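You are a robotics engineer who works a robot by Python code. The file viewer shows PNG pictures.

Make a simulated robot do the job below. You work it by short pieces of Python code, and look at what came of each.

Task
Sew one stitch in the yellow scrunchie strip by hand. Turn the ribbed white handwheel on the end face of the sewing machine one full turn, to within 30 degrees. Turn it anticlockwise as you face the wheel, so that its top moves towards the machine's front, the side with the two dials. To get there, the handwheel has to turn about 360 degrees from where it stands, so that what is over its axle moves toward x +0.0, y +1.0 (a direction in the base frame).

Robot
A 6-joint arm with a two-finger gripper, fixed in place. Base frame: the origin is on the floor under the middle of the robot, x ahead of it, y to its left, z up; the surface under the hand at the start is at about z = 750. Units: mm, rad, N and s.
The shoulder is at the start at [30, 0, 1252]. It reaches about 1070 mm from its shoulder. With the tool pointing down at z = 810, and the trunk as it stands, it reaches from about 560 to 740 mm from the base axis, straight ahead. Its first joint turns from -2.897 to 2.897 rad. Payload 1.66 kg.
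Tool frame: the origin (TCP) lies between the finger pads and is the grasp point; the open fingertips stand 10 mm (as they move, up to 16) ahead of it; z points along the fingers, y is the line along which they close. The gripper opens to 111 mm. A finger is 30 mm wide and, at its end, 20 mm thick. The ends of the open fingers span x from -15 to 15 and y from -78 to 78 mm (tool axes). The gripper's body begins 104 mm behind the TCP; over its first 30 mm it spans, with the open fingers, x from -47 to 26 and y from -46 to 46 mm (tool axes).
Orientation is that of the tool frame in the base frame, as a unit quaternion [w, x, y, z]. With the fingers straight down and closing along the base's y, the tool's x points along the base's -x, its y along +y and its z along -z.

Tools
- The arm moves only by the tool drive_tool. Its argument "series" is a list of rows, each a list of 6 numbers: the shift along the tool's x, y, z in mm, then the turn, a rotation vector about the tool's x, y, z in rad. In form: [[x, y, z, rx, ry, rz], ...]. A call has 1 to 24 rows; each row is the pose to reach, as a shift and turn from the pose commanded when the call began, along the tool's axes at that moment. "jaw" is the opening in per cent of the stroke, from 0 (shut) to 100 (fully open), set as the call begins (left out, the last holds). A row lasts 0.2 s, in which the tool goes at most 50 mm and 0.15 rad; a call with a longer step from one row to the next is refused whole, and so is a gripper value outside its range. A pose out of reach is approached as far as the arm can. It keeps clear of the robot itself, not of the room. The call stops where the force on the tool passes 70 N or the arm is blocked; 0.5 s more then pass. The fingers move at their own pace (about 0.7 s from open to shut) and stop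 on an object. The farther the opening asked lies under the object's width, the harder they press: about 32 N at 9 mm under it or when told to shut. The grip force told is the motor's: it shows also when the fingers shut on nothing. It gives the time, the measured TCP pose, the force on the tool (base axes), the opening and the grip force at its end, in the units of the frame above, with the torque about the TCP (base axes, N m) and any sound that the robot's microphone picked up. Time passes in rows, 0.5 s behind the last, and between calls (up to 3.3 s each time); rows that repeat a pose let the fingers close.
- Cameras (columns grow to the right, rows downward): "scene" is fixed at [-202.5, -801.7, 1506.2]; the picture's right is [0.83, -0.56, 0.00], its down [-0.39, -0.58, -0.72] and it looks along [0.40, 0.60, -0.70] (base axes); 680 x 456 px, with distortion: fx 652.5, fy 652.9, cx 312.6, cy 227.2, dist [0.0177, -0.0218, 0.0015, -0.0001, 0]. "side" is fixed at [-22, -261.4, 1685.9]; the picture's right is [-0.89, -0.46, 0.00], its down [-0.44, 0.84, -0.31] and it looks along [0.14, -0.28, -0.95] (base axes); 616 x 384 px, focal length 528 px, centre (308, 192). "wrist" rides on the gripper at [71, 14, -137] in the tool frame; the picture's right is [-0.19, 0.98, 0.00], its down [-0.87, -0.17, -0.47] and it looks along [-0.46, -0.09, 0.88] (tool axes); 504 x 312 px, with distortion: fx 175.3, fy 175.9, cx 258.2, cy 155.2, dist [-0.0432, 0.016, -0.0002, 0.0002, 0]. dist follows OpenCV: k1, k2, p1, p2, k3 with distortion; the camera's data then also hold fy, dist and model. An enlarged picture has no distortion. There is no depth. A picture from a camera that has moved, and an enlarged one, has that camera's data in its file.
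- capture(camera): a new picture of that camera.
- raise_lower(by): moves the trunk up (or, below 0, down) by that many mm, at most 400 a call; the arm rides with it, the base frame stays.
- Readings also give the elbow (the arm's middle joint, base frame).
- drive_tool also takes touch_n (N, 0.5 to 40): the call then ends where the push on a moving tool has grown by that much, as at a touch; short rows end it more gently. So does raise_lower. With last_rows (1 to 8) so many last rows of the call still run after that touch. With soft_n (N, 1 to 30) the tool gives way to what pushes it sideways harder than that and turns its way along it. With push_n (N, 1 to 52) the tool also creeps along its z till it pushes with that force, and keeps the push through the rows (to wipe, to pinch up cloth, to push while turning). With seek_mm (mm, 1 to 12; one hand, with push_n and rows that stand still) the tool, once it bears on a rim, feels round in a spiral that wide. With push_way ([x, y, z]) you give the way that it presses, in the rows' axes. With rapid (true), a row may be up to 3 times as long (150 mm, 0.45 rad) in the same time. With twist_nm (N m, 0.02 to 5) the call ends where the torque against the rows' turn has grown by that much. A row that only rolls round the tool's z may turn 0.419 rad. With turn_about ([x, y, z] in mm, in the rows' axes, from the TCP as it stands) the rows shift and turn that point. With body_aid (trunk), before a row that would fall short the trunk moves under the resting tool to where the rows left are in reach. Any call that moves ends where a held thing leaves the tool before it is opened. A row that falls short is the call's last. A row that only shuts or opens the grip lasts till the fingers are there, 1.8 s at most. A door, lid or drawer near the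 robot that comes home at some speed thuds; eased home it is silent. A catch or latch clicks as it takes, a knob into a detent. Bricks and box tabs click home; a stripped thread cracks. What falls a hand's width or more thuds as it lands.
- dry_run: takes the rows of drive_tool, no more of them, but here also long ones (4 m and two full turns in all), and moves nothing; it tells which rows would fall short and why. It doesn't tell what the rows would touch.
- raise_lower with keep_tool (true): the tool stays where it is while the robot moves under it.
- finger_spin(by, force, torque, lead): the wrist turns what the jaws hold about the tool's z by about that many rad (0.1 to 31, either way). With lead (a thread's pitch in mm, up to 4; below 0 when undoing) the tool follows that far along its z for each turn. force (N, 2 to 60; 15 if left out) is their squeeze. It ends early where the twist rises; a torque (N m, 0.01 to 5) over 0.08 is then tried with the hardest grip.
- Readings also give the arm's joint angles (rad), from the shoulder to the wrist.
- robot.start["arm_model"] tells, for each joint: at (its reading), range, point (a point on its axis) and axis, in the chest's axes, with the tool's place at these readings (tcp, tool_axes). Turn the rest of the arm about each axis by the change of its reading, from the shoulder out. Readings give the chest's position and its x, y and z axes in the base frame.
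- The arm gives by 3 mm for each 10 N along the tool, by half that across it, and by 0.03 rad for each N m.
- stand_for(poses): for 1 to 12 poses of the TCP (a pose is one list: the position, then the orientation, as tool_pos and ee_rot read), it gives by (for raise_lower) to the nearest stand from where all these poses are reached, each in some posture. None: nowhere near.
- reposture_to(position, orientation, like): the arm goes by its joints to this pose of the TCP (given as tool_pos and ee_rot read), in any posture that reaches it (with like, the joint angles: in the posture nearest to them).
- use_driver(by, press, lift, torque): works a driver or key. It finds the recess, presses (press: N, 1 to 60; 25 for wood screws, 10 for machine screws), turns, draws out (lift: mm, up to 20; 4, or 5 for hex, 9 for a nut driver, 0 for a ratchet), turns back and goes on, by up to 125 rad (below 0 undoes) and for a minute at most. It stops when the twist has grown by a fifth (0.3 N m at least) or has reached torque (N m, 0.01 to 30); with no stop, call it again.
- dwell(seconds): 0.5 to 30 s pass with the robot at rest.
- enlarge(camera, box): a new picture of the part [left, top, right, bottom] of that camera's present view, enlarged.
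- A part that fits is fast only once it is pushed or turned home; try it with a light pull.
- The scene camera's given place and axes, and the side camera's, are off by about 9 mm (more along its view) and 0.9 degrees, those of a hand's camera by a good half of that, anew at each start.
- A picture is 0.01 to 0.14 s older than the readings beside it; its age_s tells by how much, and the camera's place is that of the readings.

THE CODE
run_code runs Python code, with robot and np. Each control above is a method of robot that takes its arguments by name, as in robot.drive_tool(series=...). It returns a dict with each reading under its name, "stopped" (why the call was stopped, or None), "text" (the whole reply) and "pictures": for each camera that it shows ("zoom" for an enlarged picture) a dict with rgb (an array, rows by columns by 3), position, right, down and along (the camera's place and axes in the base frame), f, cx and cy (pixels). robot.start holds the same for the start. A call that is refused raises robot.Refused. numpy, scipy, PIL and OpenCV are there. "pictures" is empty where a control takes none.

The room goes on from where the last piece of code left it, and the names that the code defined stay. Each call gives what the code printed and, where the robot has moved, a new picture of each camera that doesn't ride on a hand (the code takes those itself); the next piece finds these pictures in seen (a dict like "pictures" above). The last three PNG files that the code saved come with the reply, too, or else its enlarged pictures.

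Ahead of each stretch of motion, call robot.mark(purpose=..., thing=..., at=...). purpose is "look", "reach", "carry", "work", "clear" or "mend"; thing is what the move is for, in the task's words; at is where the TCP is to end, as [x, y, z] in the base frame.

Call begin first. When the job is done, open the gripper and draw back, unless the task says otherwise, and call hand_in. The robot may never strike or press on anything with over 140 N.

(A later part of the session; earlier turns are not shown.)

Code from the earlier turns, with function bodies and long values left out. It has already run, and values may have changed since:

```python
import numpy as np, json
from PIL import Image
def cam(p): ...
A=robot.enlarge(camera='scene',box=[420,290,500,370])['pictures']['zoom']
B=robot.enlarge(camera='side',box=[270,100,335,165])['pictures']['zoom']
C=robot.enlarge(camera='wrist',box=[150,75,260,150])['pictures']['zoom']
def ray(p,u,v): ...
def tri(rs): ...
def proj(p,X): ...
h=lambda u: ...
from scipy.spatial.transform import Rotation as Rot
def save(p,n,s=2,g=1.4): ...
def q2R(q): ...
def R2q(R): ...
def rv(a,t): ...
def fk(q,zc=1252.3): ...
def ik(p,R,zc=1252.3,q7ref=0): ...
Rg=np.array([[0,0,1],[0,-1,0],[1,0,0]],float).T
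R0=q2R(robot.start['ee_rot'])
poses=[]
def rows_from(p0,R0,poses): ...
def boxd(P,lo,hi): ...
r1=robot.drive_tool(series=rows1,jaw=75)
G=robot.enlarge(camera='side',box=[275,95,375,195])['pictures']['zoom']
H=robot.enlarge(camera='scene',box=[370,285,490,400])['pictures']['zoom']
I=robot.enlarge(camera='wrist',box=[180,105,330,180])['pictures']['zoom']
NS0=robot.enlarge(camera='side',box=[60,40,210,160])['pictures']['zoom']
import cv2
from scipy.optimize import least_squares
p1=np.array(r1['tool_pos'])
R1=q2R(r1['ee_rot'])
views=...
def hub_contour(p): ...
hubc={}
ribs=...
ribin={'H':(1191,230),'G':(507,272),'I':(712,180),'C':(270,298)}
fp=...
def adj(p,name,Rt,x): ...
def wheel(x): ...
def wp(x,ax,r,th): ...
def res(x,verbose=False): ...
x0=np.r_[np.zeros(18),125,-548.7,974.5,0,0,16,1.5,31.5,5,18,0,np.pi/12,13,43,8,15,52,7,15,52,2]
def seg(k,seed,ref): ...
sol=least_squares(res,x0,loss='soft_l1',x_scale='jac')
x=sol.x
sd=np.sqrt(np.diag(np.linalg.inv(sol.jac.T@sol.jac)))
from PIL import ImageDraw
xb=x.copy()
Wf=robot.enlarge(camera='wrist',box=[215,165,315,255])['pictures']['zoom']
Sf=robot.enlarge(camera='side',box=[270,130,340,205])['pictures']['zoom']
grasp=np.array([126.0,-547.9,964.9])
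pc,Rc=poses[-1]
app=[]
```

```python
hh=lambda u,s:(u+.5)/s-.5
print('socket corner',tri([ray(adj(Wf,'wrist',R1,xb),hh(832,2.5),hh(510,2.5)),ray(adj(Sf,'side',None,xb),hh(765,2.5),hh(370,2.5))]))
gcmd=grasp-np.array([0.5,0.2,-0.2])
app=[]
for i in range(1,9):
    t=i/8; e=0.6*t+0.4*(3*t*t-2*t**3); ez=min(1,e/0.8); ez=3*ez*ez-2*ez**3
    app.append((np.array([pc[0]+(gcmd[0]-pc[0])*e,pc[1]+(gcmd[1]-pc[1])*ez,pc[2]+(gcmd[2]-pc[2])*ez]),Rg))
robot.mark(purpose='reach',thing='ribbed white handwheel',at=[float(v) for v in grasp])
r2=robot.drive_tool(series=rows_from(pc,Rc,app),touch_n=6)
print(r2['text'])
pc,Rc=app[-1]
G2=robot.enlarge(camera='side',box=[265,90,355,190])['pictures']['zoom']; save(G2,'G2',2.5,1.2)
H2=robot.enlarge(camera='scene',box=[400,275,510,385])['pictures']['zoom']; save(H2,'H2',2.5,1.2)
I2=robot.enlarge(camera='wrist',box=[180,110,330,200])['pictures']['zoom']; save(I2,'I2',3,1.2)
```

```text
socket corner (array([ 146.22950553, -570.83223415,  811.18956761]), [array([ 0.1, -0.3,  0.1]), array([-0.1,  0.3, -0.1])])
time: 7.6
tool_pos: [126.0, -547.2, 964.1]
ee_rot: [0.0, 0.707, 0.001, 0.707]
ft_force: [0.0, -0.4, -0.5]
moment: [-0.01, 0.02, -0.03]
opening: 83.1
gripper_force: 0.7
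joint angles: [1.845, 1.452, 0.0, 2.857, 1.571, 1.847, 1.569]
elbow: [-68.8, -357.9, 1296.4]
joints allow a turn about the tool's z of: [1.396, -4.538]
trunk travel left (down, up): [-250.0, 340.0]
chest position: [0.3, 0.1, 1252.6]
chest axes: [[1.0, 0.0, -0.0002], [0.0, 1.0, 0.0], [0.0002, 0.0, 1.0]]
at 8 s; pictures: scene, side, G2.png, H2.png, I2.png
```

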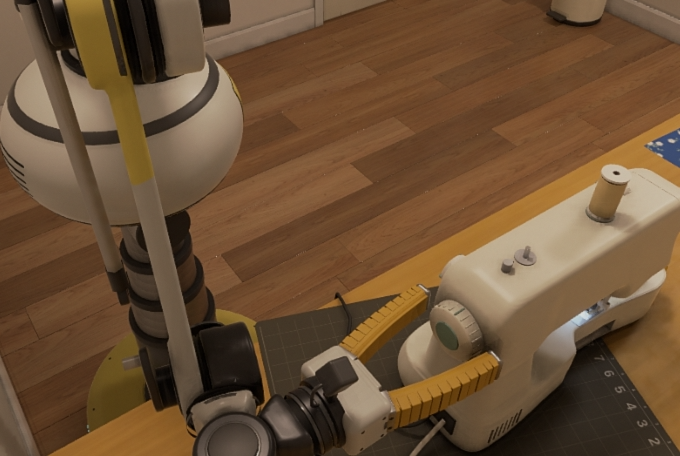

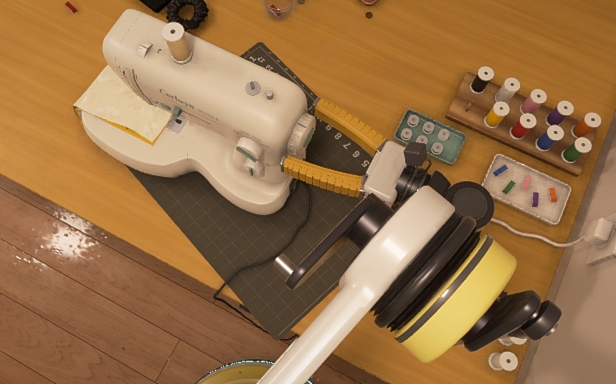

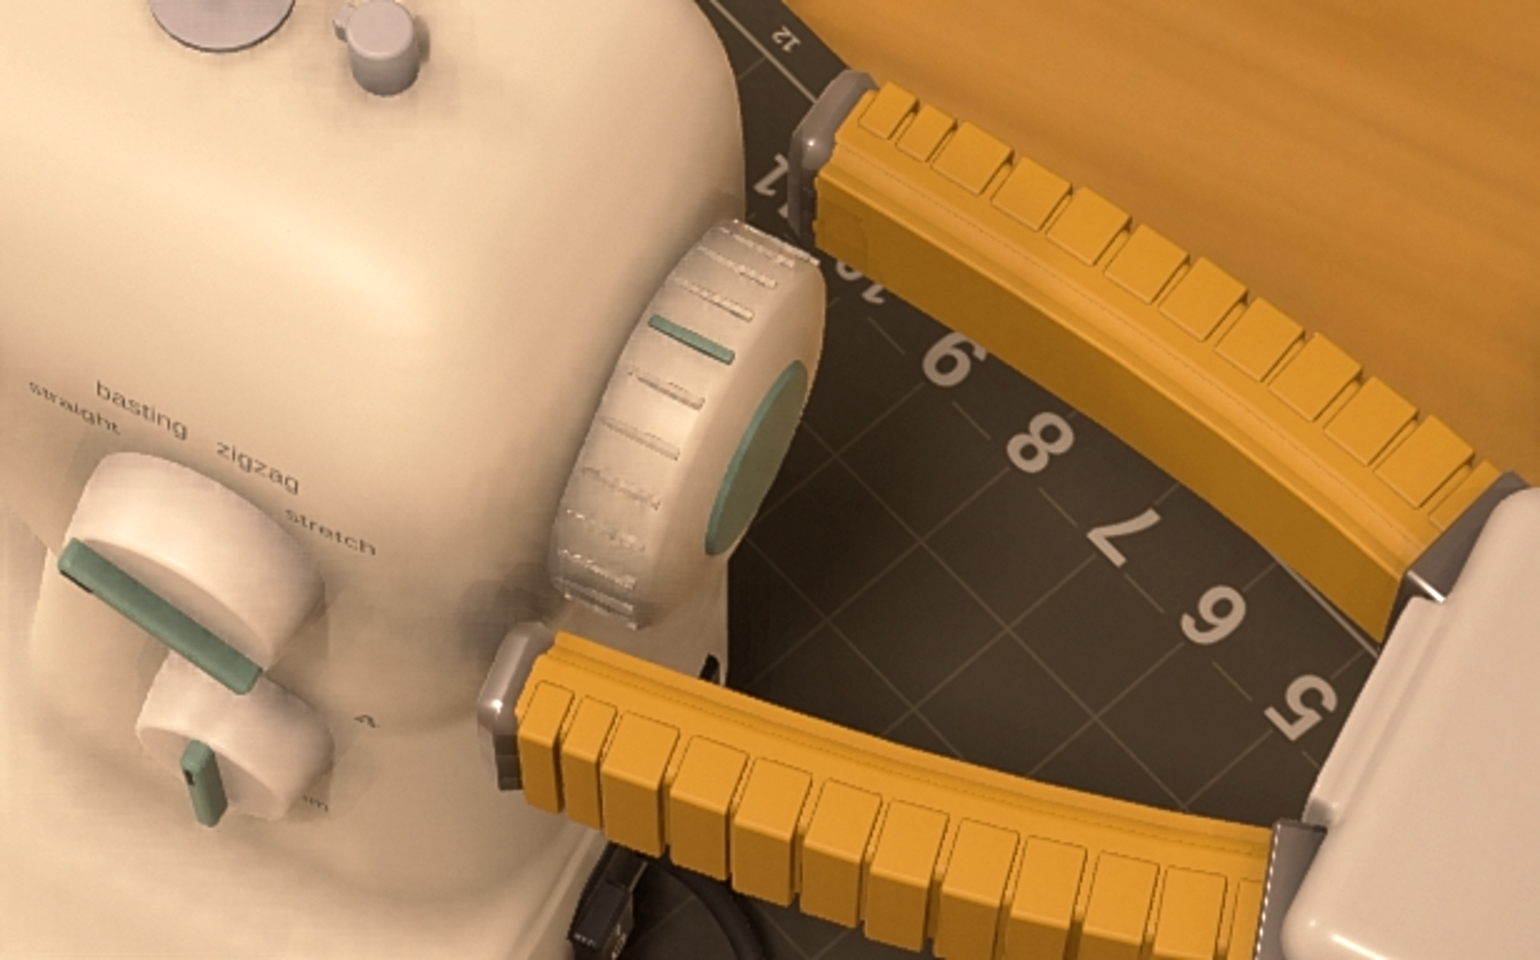

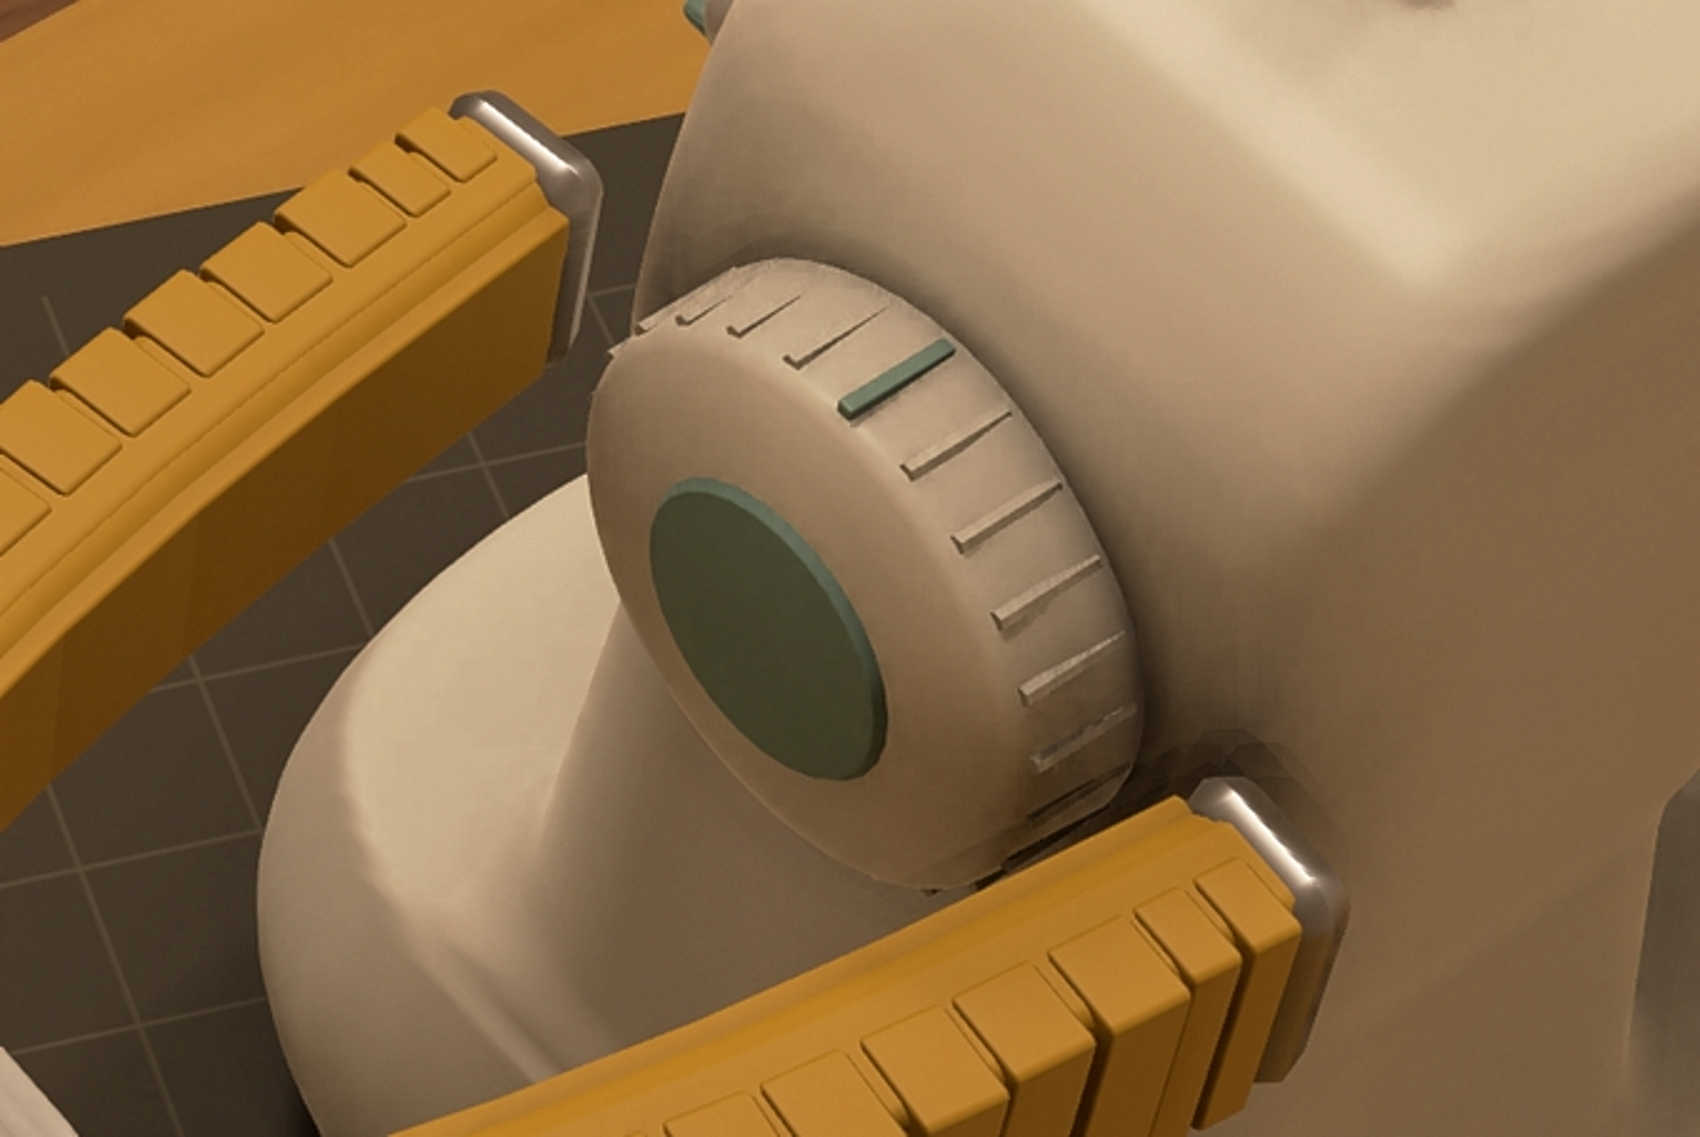

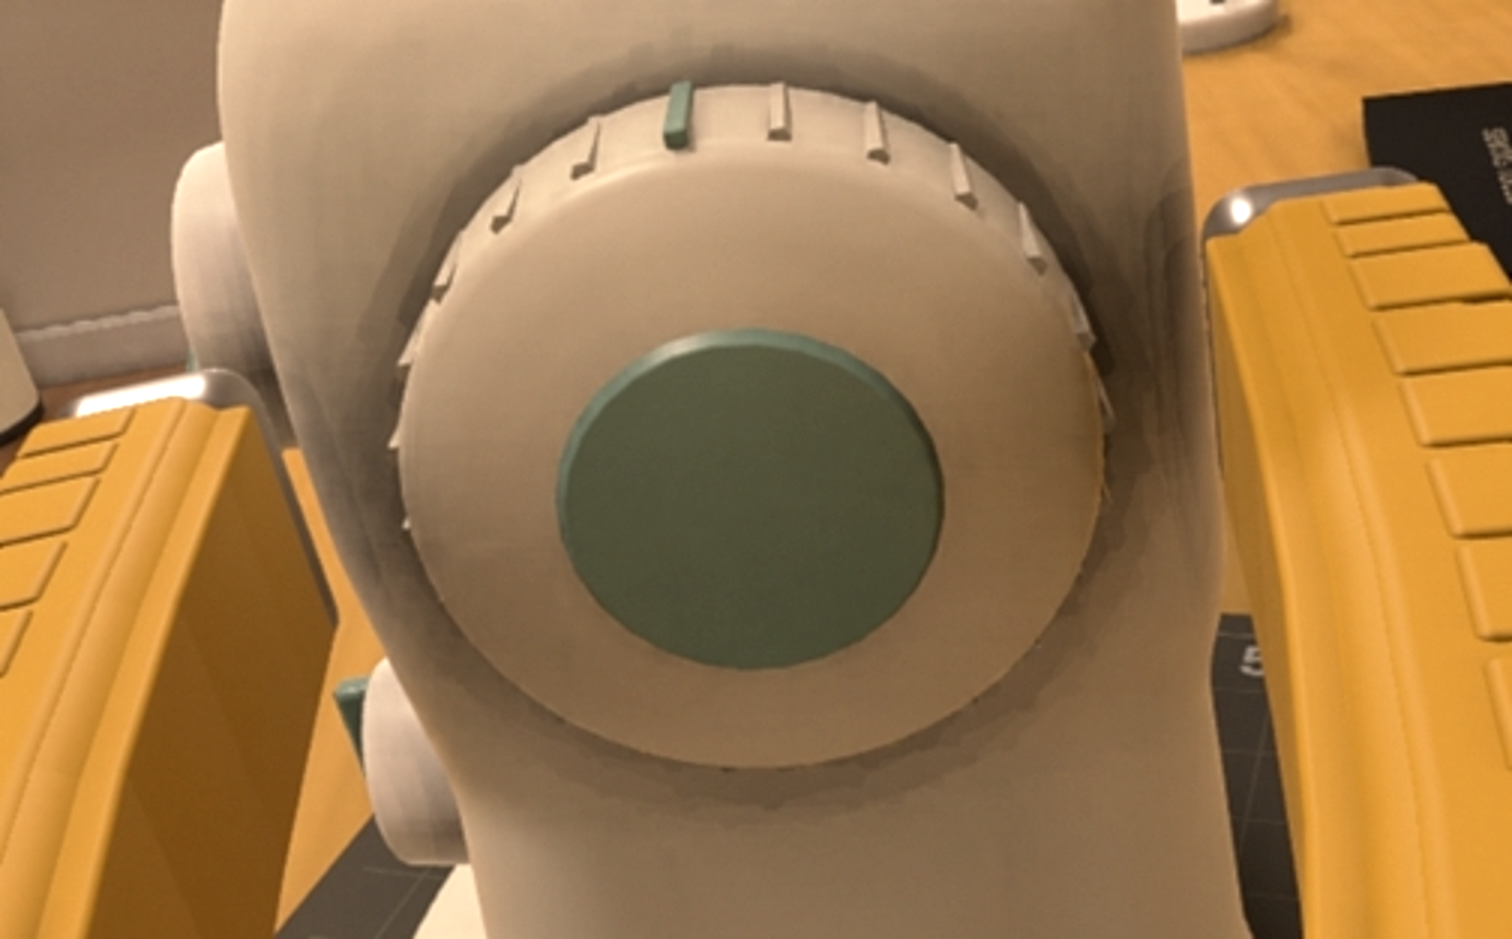

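```python
p2=np.array(r2['tool_pos']); R2=q2R(r2['ee_rot'])
q=adj(I2,'wrist',R2,xb); t=np.linspace(0,2*np.pi,360)
P=(proj(q,wp(xb,0,xb[23],t))+.5)*3; print('predicted hub box',P.min(0).round(),P.max(0).round(),'seen about (557,329)-(944,669)')
print('rib',((proj(q,wp(xb,xb[26],xb[25],xb[28]))+.5)*3).round(),'seen (676,137)')
tgt=pc+np.array([0.6,-0.7,0.8])
robot.mark(purpose='reach',thing='ribbed white handwheel',at=[126.6,-547.9,964.9])
r3=robot.drive_tool(series=rows_from(pc,Rc,[(tgt,Rg)]*3),jaw=42)
pc=tgt
print(r3['text'])
G3=robot.enlarge(camera='side',box=[265,90,355,190])['pictures']['zoom']; save(G3,'G3',2,1.2)
I3=robot.enlarge(camera='wrist',box=[180,110,330,200])['pictures']['zoom']; save(I3,'I3',2,1.2)
```

```text
predicted hub box [554. 327.] [944. 669.] seen about (557,329)-(944,669)
rib [[675. 131.]] seen (676,137)
time: 8.6
tool_pos: [124.1, -547.7, 966.2]
ee_rot: [0.001, 0.707, 0.001, 0.707]
ft_force: [-3.3, 0.8, 0.3]
mean force: [-0.51, 0.0, -0.14]
moment: [0.0, -0.01, 0.01]
opening: 54.9
gripper_force: 26.8
joint angles: [1.847, 1.45, 0.0, 2.854, 1.571, 1.848, 1.567]
elbow: [-71.6, -359.0, 1298.2]
joints allow a turn about the tool's z of: [1.396, -4.538]
trunk travel left (down, up): [-250.0, 340.0]
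chest position: [-0.4, 0.2, 1252.6]
chest axes: [[1.0, 0.0, 0.0005], [0.0, 1.0, -0.0001], [-0.0005, 0.0001, 1.0]]
at 9 s; pictures: scene, side, G3.png, I3.png
```

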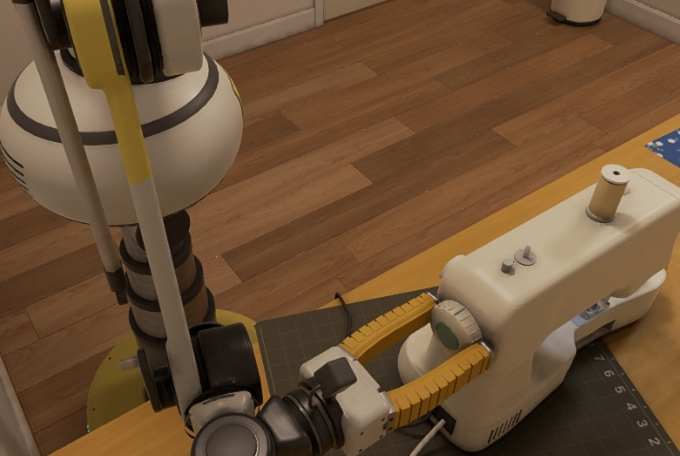

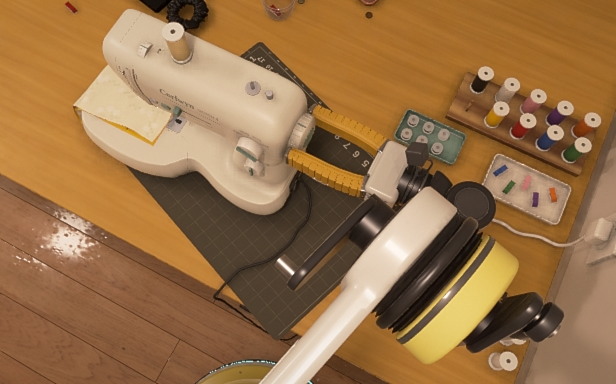

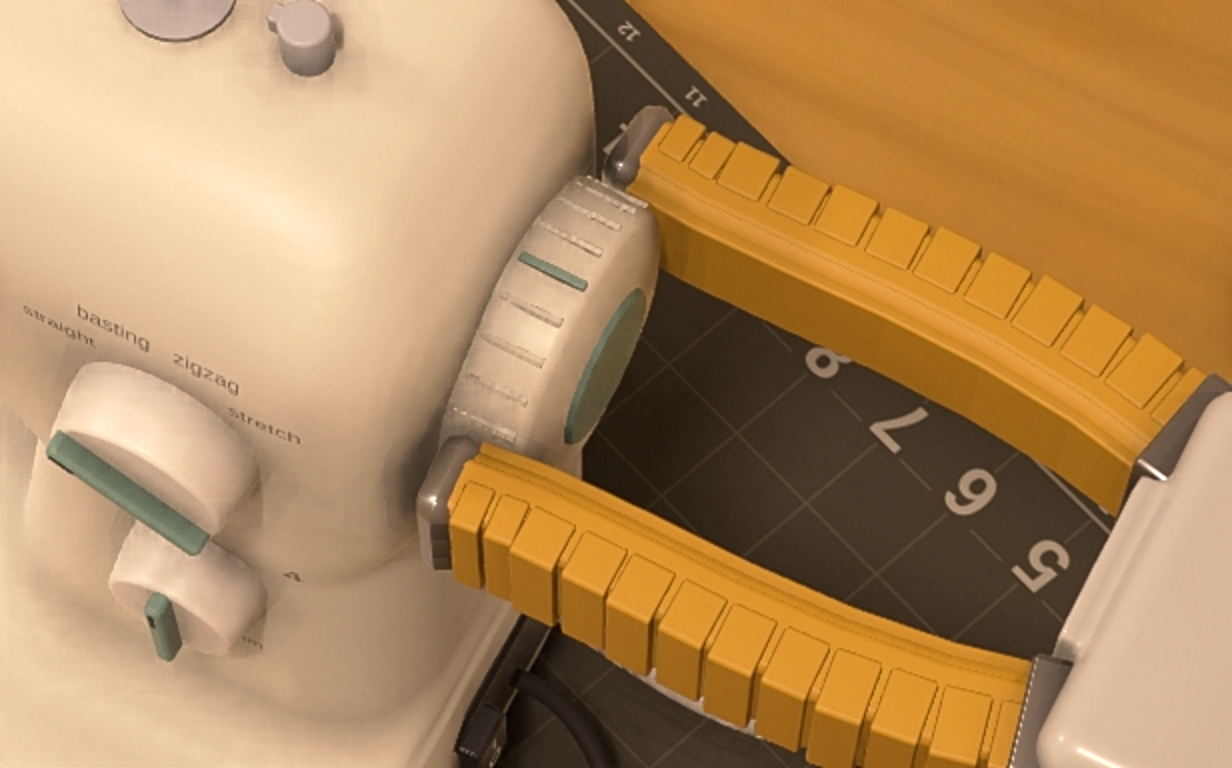

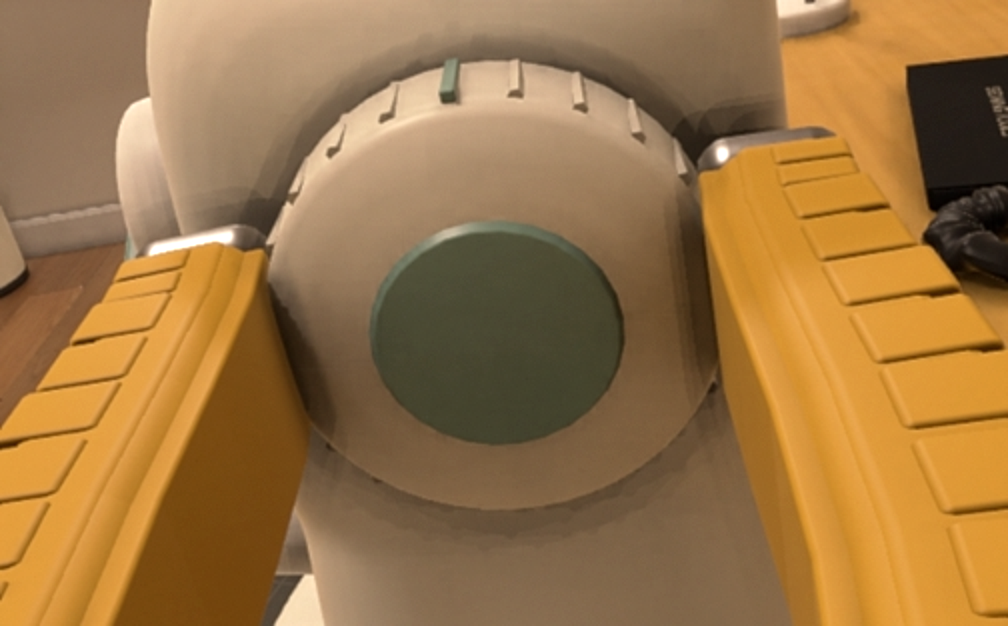

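```python
def roll_rows(a,n,mix=0.7):
    return [[0.,0.,0.,0.,0.,float(a*((1-mix)*t+mix*(3*t*t-2*t**3)))] for t in np.arange(1,n+1)/n]
robot.mark(purpose='work',thing='ribbed white handwheel',at=[126.0,-547.9,964.9])
r4=robot.drive_tool(series=roll_rows(-np.pi,14),twist_nm=1.0)
print(r4['text'])
H4=robot.enlarge(camera='scene',box=[400,275,510,385])['pictures']['zoom']; save(H4,'H4',2,1.2)
G4=robot.enlarge(camera='side',box=[265,90,355,190])['pictures']['zoom']; save(G4,'G4',2,1.2)
I4=robot.enlarge(camera='wrist',box=[180,110,330,200])['pictures']['zoom']; save(I4,'I4',2,1.2)
```

```text
time: 12.0
tool_pos: [124.7, -548.1, 964.3]
ee_rot: [0.706, 0.0, 0.708, 0.001]
ft_force: [-3.8, 1.3, -5.2]
moment: [0.02, 0.01, -0.02]
opening: 54.9
gripper_force: 27.0
joint angles: [1.847, 1.454, 0.0, 2.855, 1.567, 1.847, -1.571]
elbow: [-72.5, -359.1, 1296.9]
joints allow a turn about the tool's z of: [4.538, -1.396]
trunk travel left (down, up): [-250.0, 340.0]
chest position: [-0.2, -0.5, 1253.0]
chest axes: [[1.0, 0.0, 0.0001], [0.0, 1.0, 0.0005], [-0.0001, -0.0005, 1.0]]
at 12 s; pictures: scene, side, H4.png, G4.png, I4.png
```

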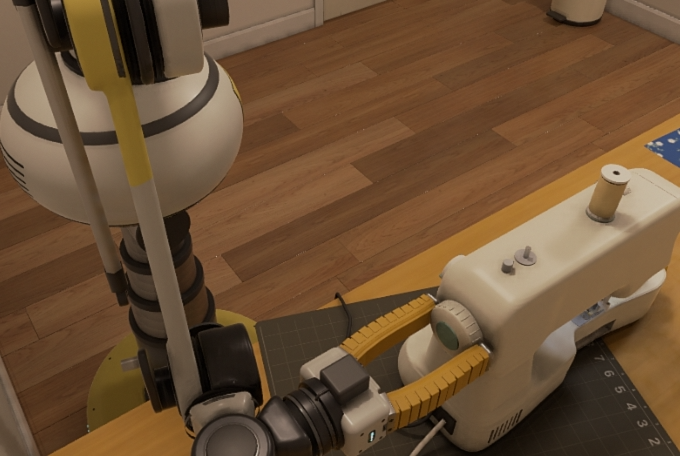

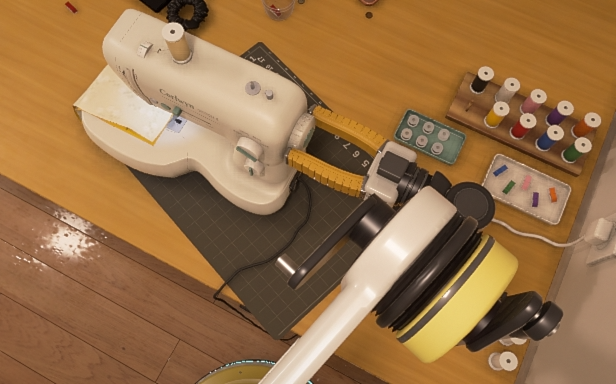

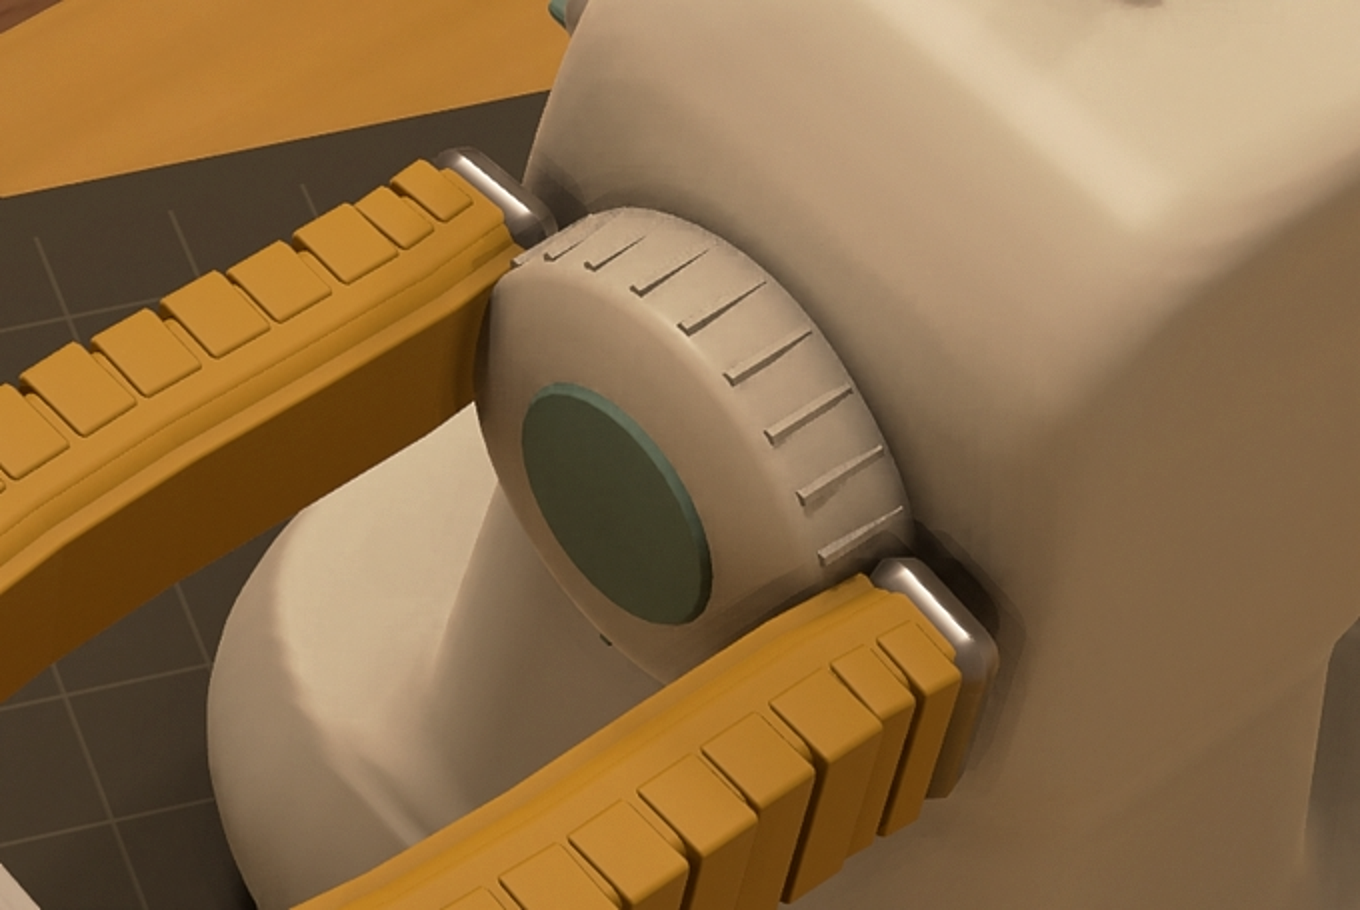

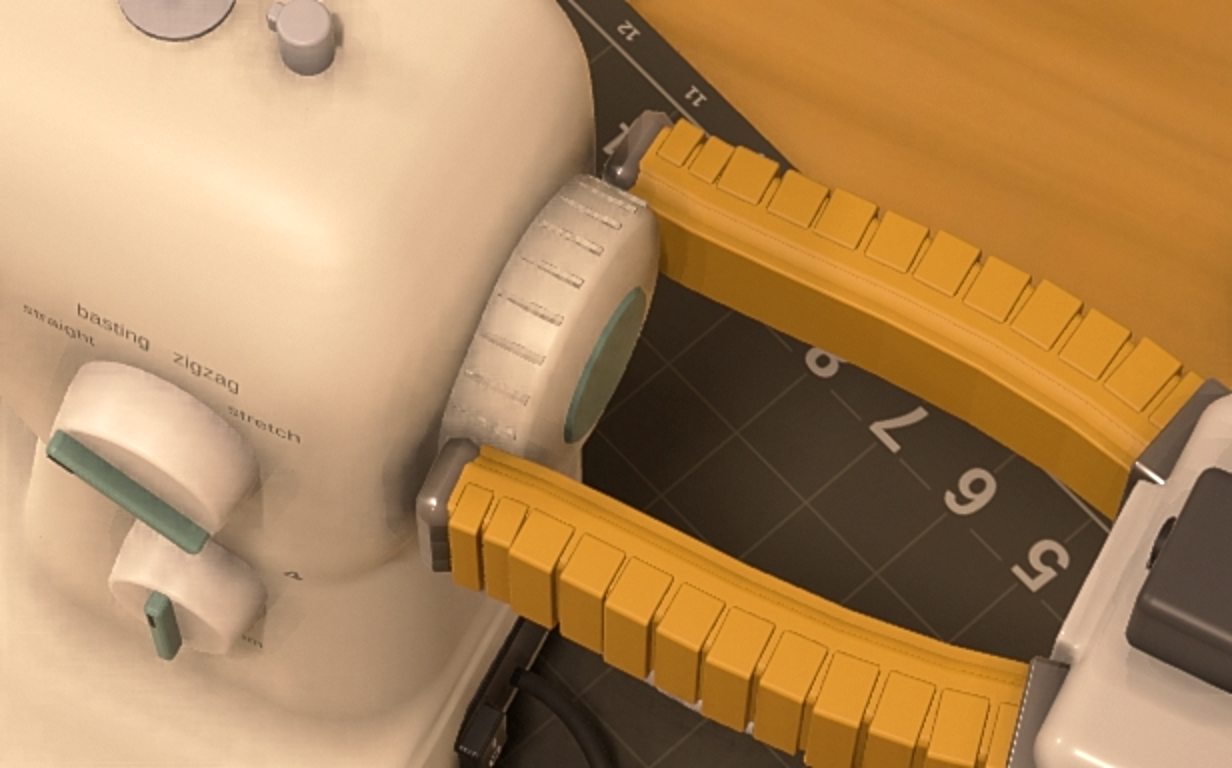

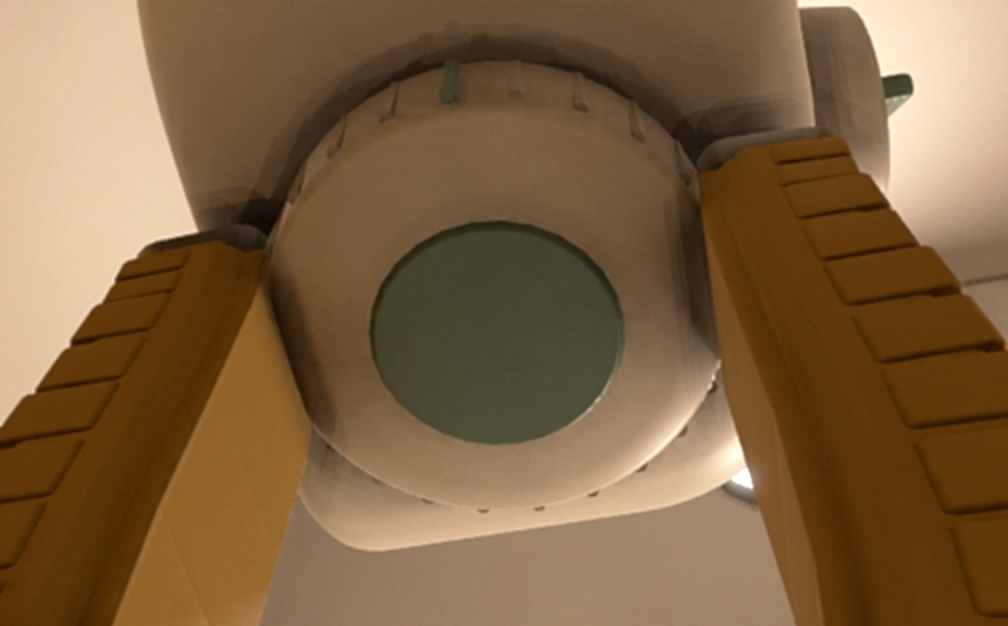

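```python
robot.mark(purpose='reach',thing='ribbed white handwheel (new grip for the second half turn)',at=[126.0,-547.9,964.9])
r5=robot.drive_tool(series=[[0,0,0,0,0,0]],jaw=70)
print(r5['text'])
assert r5['opening']>72
r6=robot.drive_tool(series=roll_rows(np.pi,10,0.5))
print(r6['text'])
H6=robot.enlarge(camera='scene',box=[400,275,510,385])['pictures']['zoom']; save(H6,'H6',2,1.2)
I6=robot.enlarge(camera='wrist',box=[180,110,330,200])['pictures']['zoom']; save(I6,'I6',2,1.2)
```

```text
time: 13.1
tool_pos: [124.6, -548.1, 964.2]
ee_rot: [0.706, 0.001, 0.708, 0.0]
ft_force: [0.4, 0.1, -0.2]
mean force: [-0.05, -0.05, -0.04]
moment: [0.03, 0.02, 0.03]
opening: 78.0
gripper_force: 2.0
joint angles: [1.847, 1.456, 0.0, 2.855, 1.569, 1.847, -1.571]
elbow: [-72.5, -359.1, 1296.9]
joints allow a turn about the tool's z of: [4.538, -1.396]
trunk travel left (down, up): [-250.0, 340.0]
chest position: [0.3, 0.0, 1253.1]
chest axes: [[1.0, 0.0, 0.0], [0.0, 1.0, 0.0], [0.0, 0.0, 1.0]]
time: 15.5
tool_pos: [126.5, -549.0, 964.9]
ee_rot: [-0.001, 0.707, -0.002, 0.707]
ft_force: [0.1, 0.0, 0.7]
moment: [0.05, 0.05, 0.05]
opening: 78.0
gripper_force: 1.4
joint angles: [1.843, 1.45, 0.0, 2.855, 1.569, 1.841, 1.574]
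elbow: [-70.7, -357.0, 1296.2]
joints allow a turn about the tool's z of: [1.396, -4.538]
trunk travel left (down, up): [-250.0, 340.0]
chest position: [0.3, 0.0, 1253.1]
chest axes: [[1.0, 0.0, 0.0], [0.0, 1.0, 0.0], [0.0, 0.0, 1.0]]
at 15 s; pictures: scene, side, H6.png, I6.png
```

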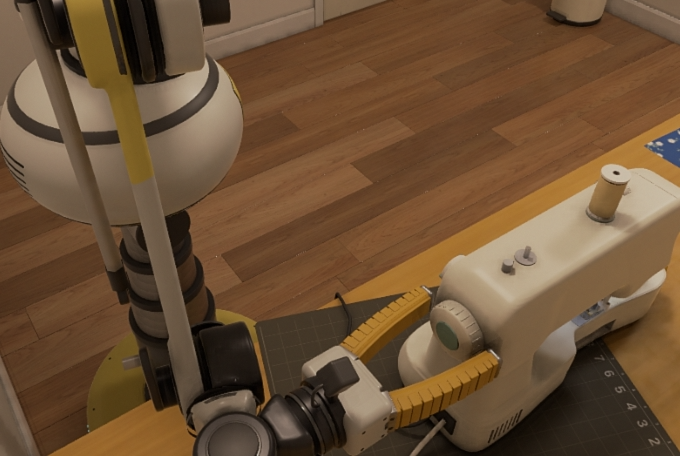

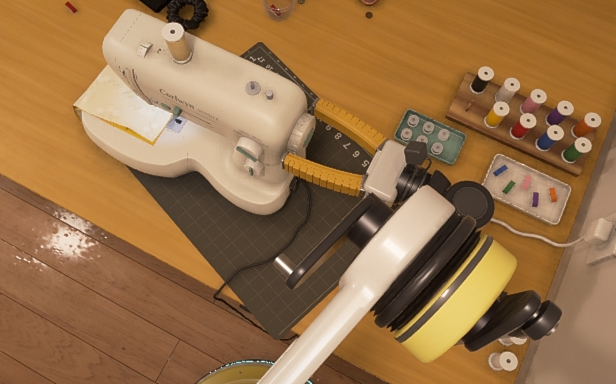

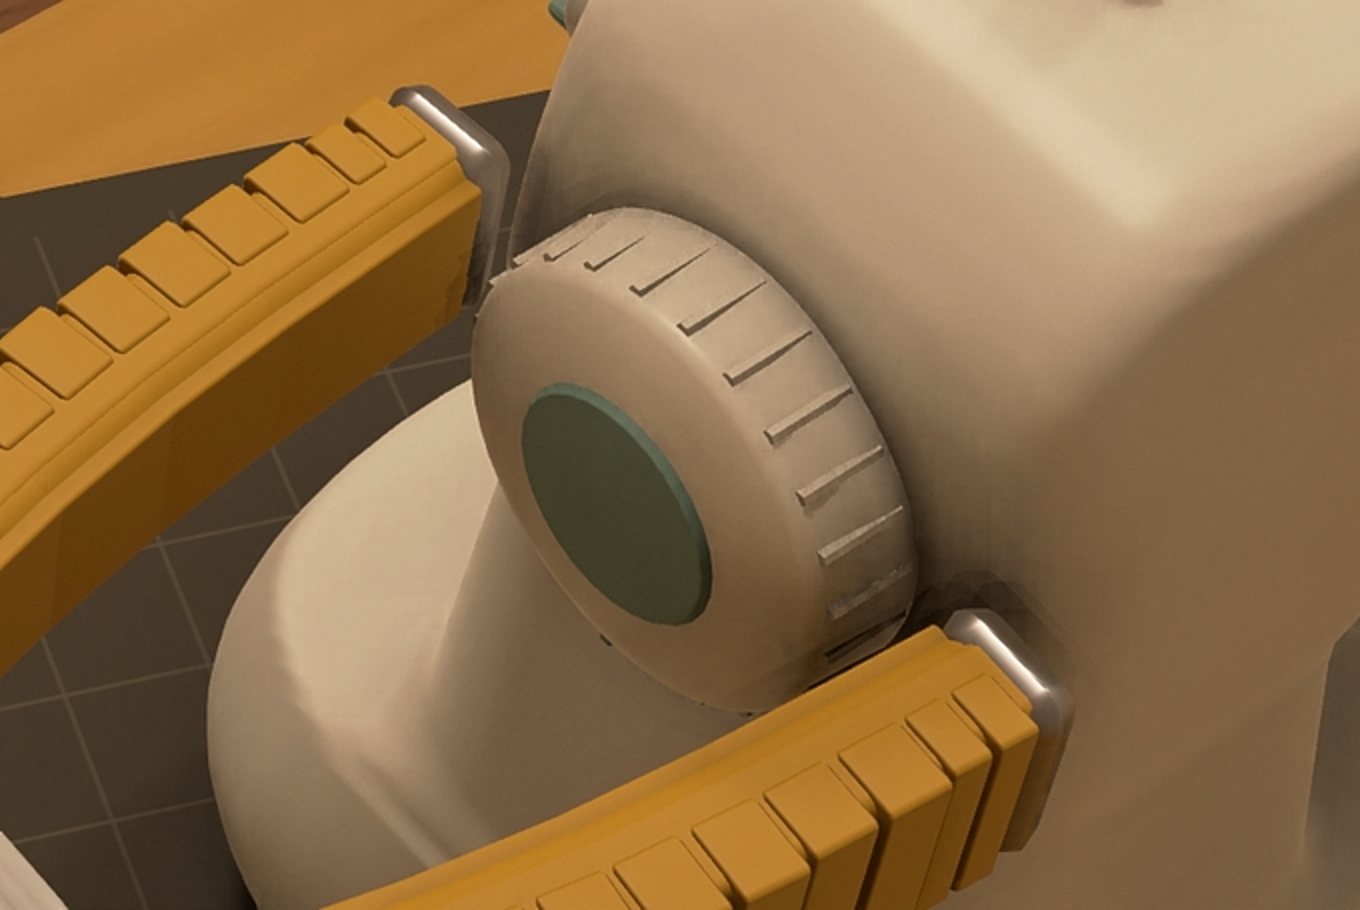

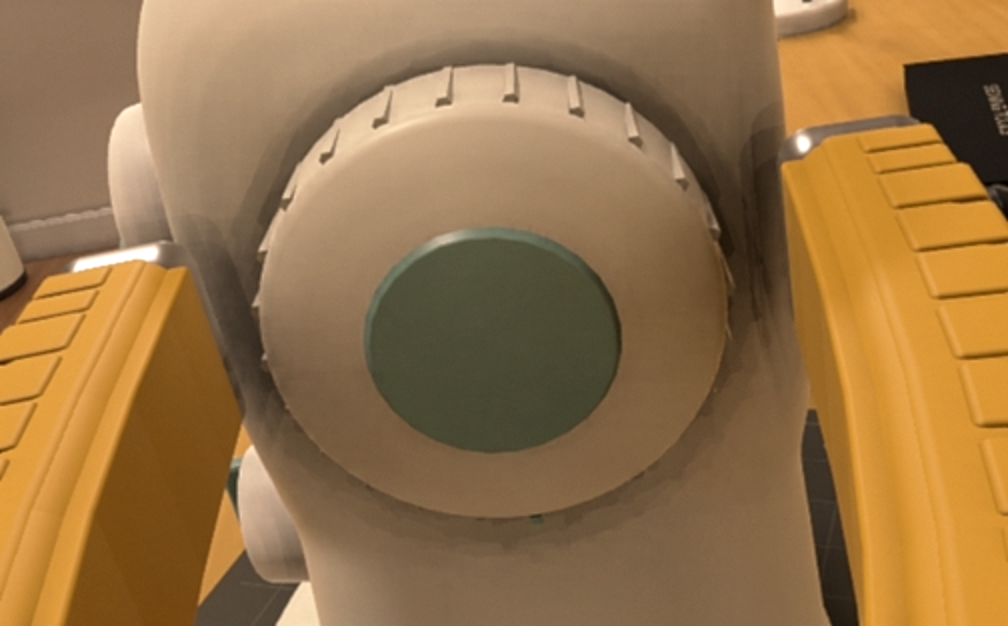

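```python
tgt=pc+np.array([0,0.7,-0.5])
r7=robot.drive_tool(series=rows_from(pc,Rg,[(tgt,Rg)]*3),jaw=42); pc=tgt
print(r7['text'])
assert r7['gripper_force']>18 and 50<r7['opening']<62 and np.linalg.norm(r7['ft_force'])<15
robot.mark(purpose='work',thing='ribbed white handwheel',at=[126.0,-547.9,964.9])
r8=robot.drive_tool(series=roll_rows(-np.pi,14),twist_nm=1.0)
print(r8['text'])
H8=robot.enlarge(camera='scene',box=[400,275,510,385])['pictures']['zoom']; save(H8,'H8',2,1.2)
G8=robot.enlarge(camera='side',box=[265,90,355,190])['pictures']['zoom']; save(G8,'G8',2,1.2)
```

```text
time: 16.8
tool_pos: [124.3, -548.1, 965.1]
ee_rot: [0.0, 0.705, 0.0, 0.709]
ft_force: [-2.5, -0.4, 0.2]
mean force: [-2.77, -0.95, 0.46]
moment: [0.0, -0.05, -0.01]
opening: 54.3
gripper_force: 26.1
joint angles: [1.847, 1.457, 0.0, 2.855, 1.578, 1.845, 1.573]
elbow: [-72.2, -357.3, 1297.2]
joints allow a turn about the tool's z of: [1.396, -4.538]
trunk travel left (down, up): [-250.0, 340.0]
chest position: [-0.0, -0.1, 1253.1]
chest axes: [[1.0, 0.0, 0.0002], [0.0, 1.0, 0.0001], [-0.0002, -0.0001, 1.0]]
time: 20.0
tool_pos: [124.4, -548.1, 964.6]
ee_rot: [0.707, 0.0, 0.707, 0.001]
ft_force: [-3.7, 0.6, -0.6]
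moment: [0.04, 0.1, 0.02]
opening: 54.3
gripper_force: 25.8
joint angles: [1.847, 1.454, 0.0, 2.855, 1.571, 1.847, -1.569]
elbow: [-69.7, -358.1, 1296.0]
joints allow a turn about the tool's z of: [4.538, -1.396]
trunk travel left (down, up): [-250.0, 340.0]
chest position: [0.1, -0.2, 1253.1]
chest axes: [[1.0, 0.0, 0.0002], [0.0, 1.0, 0.0002], [-0.0002, -0.0002, 1.0]]
at 20 s; pictures: scene, side, H8.png, G8.png
```

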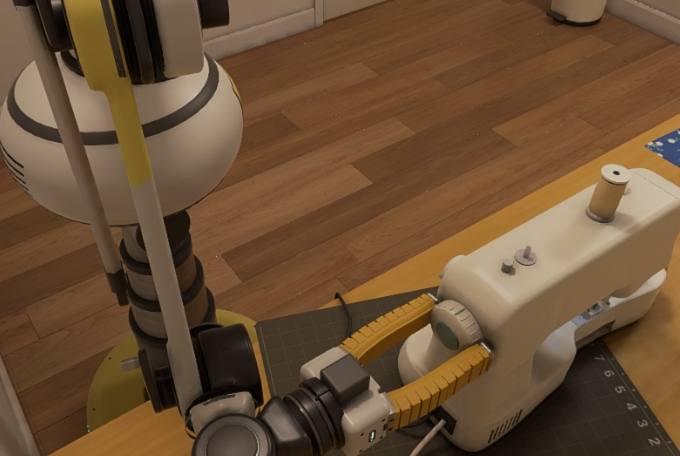

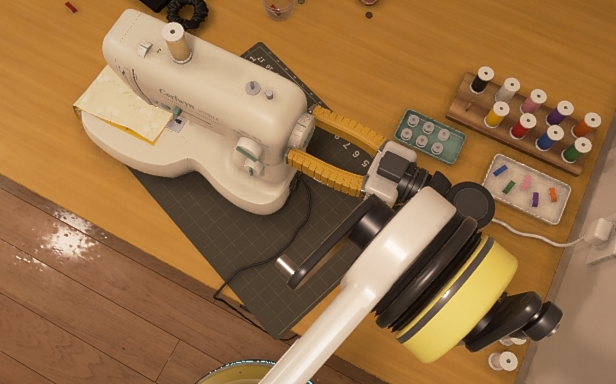

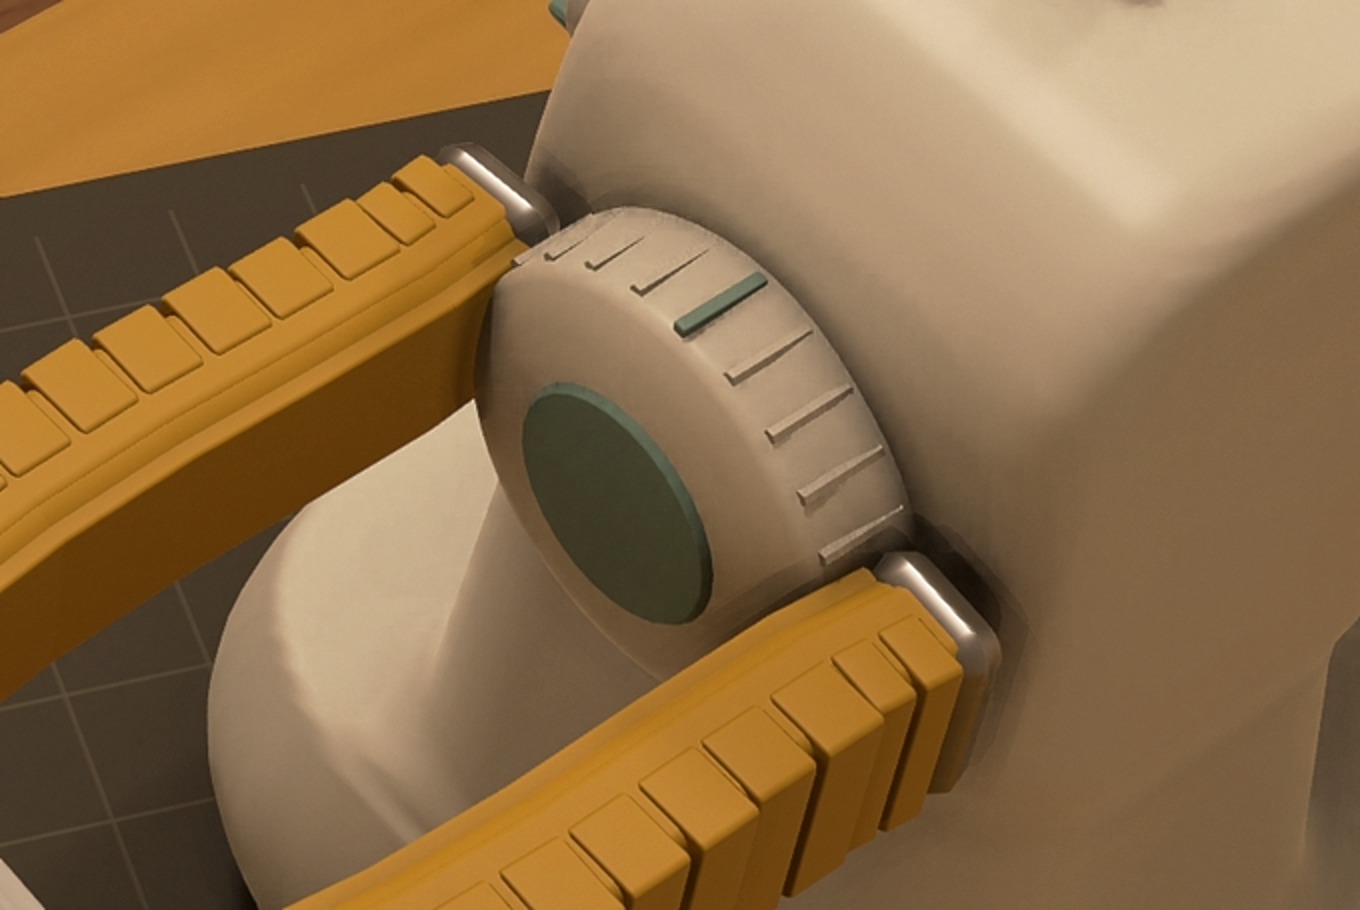

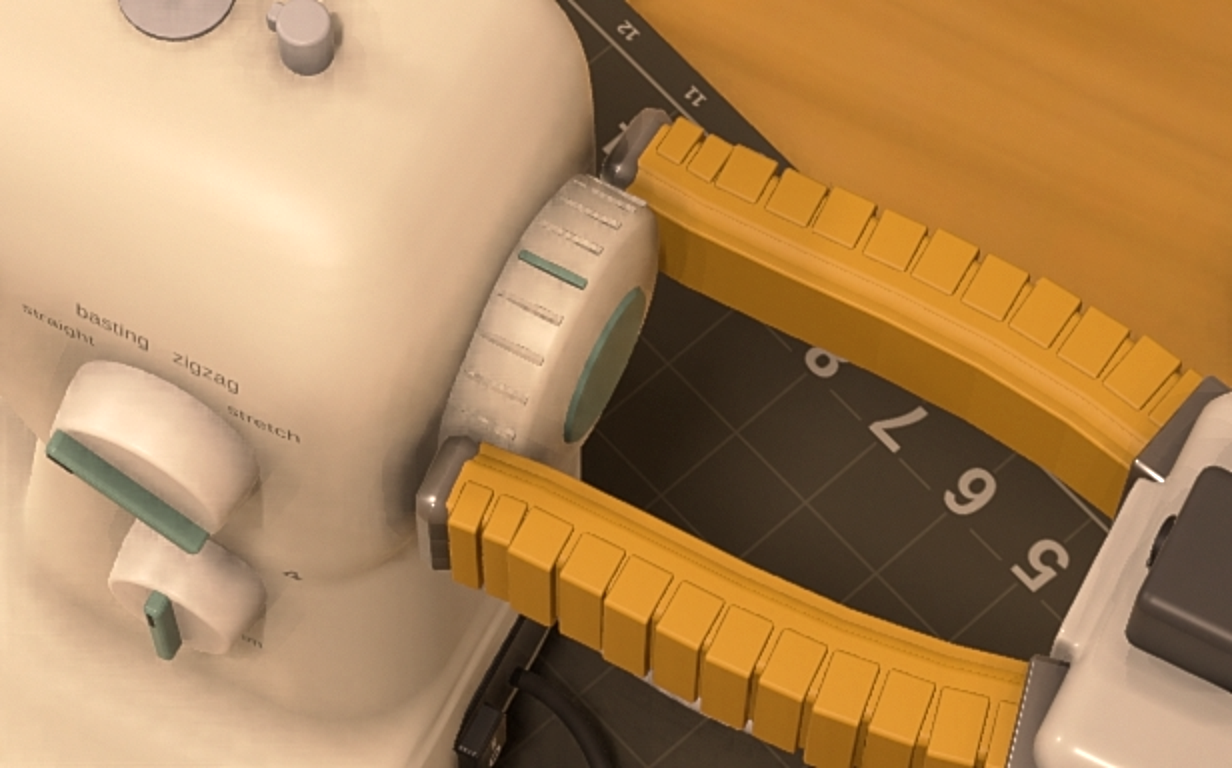

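```python
Re=Rg@rv([0,0,1],-np.pi)
end=np.array([50,-540,1020.]); b1=pc+np.array([-45,0,3]); b2=np.array([55,-546,985.])
out=[]
for i in range(1,8):
    t=i/7; e=0.4*t+0.6*(3*t*t-2*t**3)
    out.append(((1-e)**3*pc+3*(1-e)**2*e*b1+3*(1-e)*e*e*b2+e**3*end,Re))
for p,R in out: print(p.round(),ik(p,R,1253.1).round(3))
rows=rows_from(pc,Re,out)
d=robot.dry_run(series=rows)['text']; print(d)
assert 'every row is in reach' in d
robot.mark(purpose='clear',thing='ribbed white handwheel',at=[float(v) for v in end])
r9=robot.drive_tool(series=[[0,0,0,0,0,0]],jaw=100)
assert r9['opening']>80
r10=robot.drive_tool(series=rows)
print(r10['text'])
A9=robot.enlarge(camera='scene',box=[420,290,500,370])['pictures']['zoom']; save(A9,'A9',2,1.2)
NS9=robot.enlarge(camera='side',box=[60,40,210,160])['pictures']['zoom']
Image.fromarray(np.vstack([NS0['rgb'],NS9['rgb']])).resize((1232,1536),Image.BICUBIC).save('NS.png')
qa=adj(A9,'scene',None,xb)
def ribang(p):
    im=cv2.GaussianBlur(p['rgb'].astype(np.float32),(0,0),0.8); th=np.radians(np.arange(-40,40,0.25)); sc=[]
    for a in th:
        uv=np.vstack([proj(qa,wp(xb,ax,xb[25],a)) for ax in np.linspace(7,16,8)])
        v=cv2.remap(im,uv[:,0].astype('float32')[None],uv[:,1].astype('float32')[None],cv2.INTER_LINEAR)[0]
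        sc.append(((v[:,1]-v[:,0])/v.sum(1)).mean())
    sc=np.array(sc); w=np.clip(sc-(np.median(sc)+sc.max())/2,0,None); return np.degrees((th*w).sum()/w.sum())
print('green rib angle before/after (deg)',ribang(A),ribang(A9))
```

```text
[ 114. -548.  967.] [ 1.864  1.453  0.     2.846  1.571  1.864 -1.571]
[  98. -548.  970.] [ 1.892  1.448  0.     2.831  1.571  1.892 -1.571]
[  81. -547.  976.] [ 1.92   1.436  0.     2.814  1.571  1.92  -1.571]
[  66. -546.  986.] [ 1.944  1.414  0.     2.799  1.571  1.944 -1.571]
[  57. -544.  998.] [ 1.96   1.384  0.     2.788  1.571  1.96  -1.571]
[  52. -542. 1011.] [ 1.969  1.352  0.     2.78   1.571  1.969 -1.571]
[  50. -540. 1020.] [ 1.973  1.329  0.     2.776  1.571  1.973 -1.571]
every row is in reach
time: 23.2
tool_pos: [49.8, -540.2, 1020.2]
ee_rot: [0.706, 0.001, 0.708, 0.001]
ft_force: [-0.4, 0.4, 1.4]
moment: [0.0, 0.0, 0.02]
opening: 110.8
gripper_force: 0.1
joint angles: [1.972, 1.325, 0.0, 2.775, 1.569, 1.972, -1.571]
elbow: [-112.5, -337.0, 1344.4]
joints allow a turn about the tool's z of: [4.538, -1.396]
trunk travel left (down, up): [-250.0, 340.0]
chest position: [0.3, 0.2, 1253.1]
chest axes: [[1.0, 0.0, 0.0], [0.0, 1.0, -0.0001], [0.0, 0.0001, 1.0]]
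green rib angle before/after (deg) 0.0745923357160942 0.7792990894915589
at 23 s; pictures: scene, side, A9.png, NS.png
```

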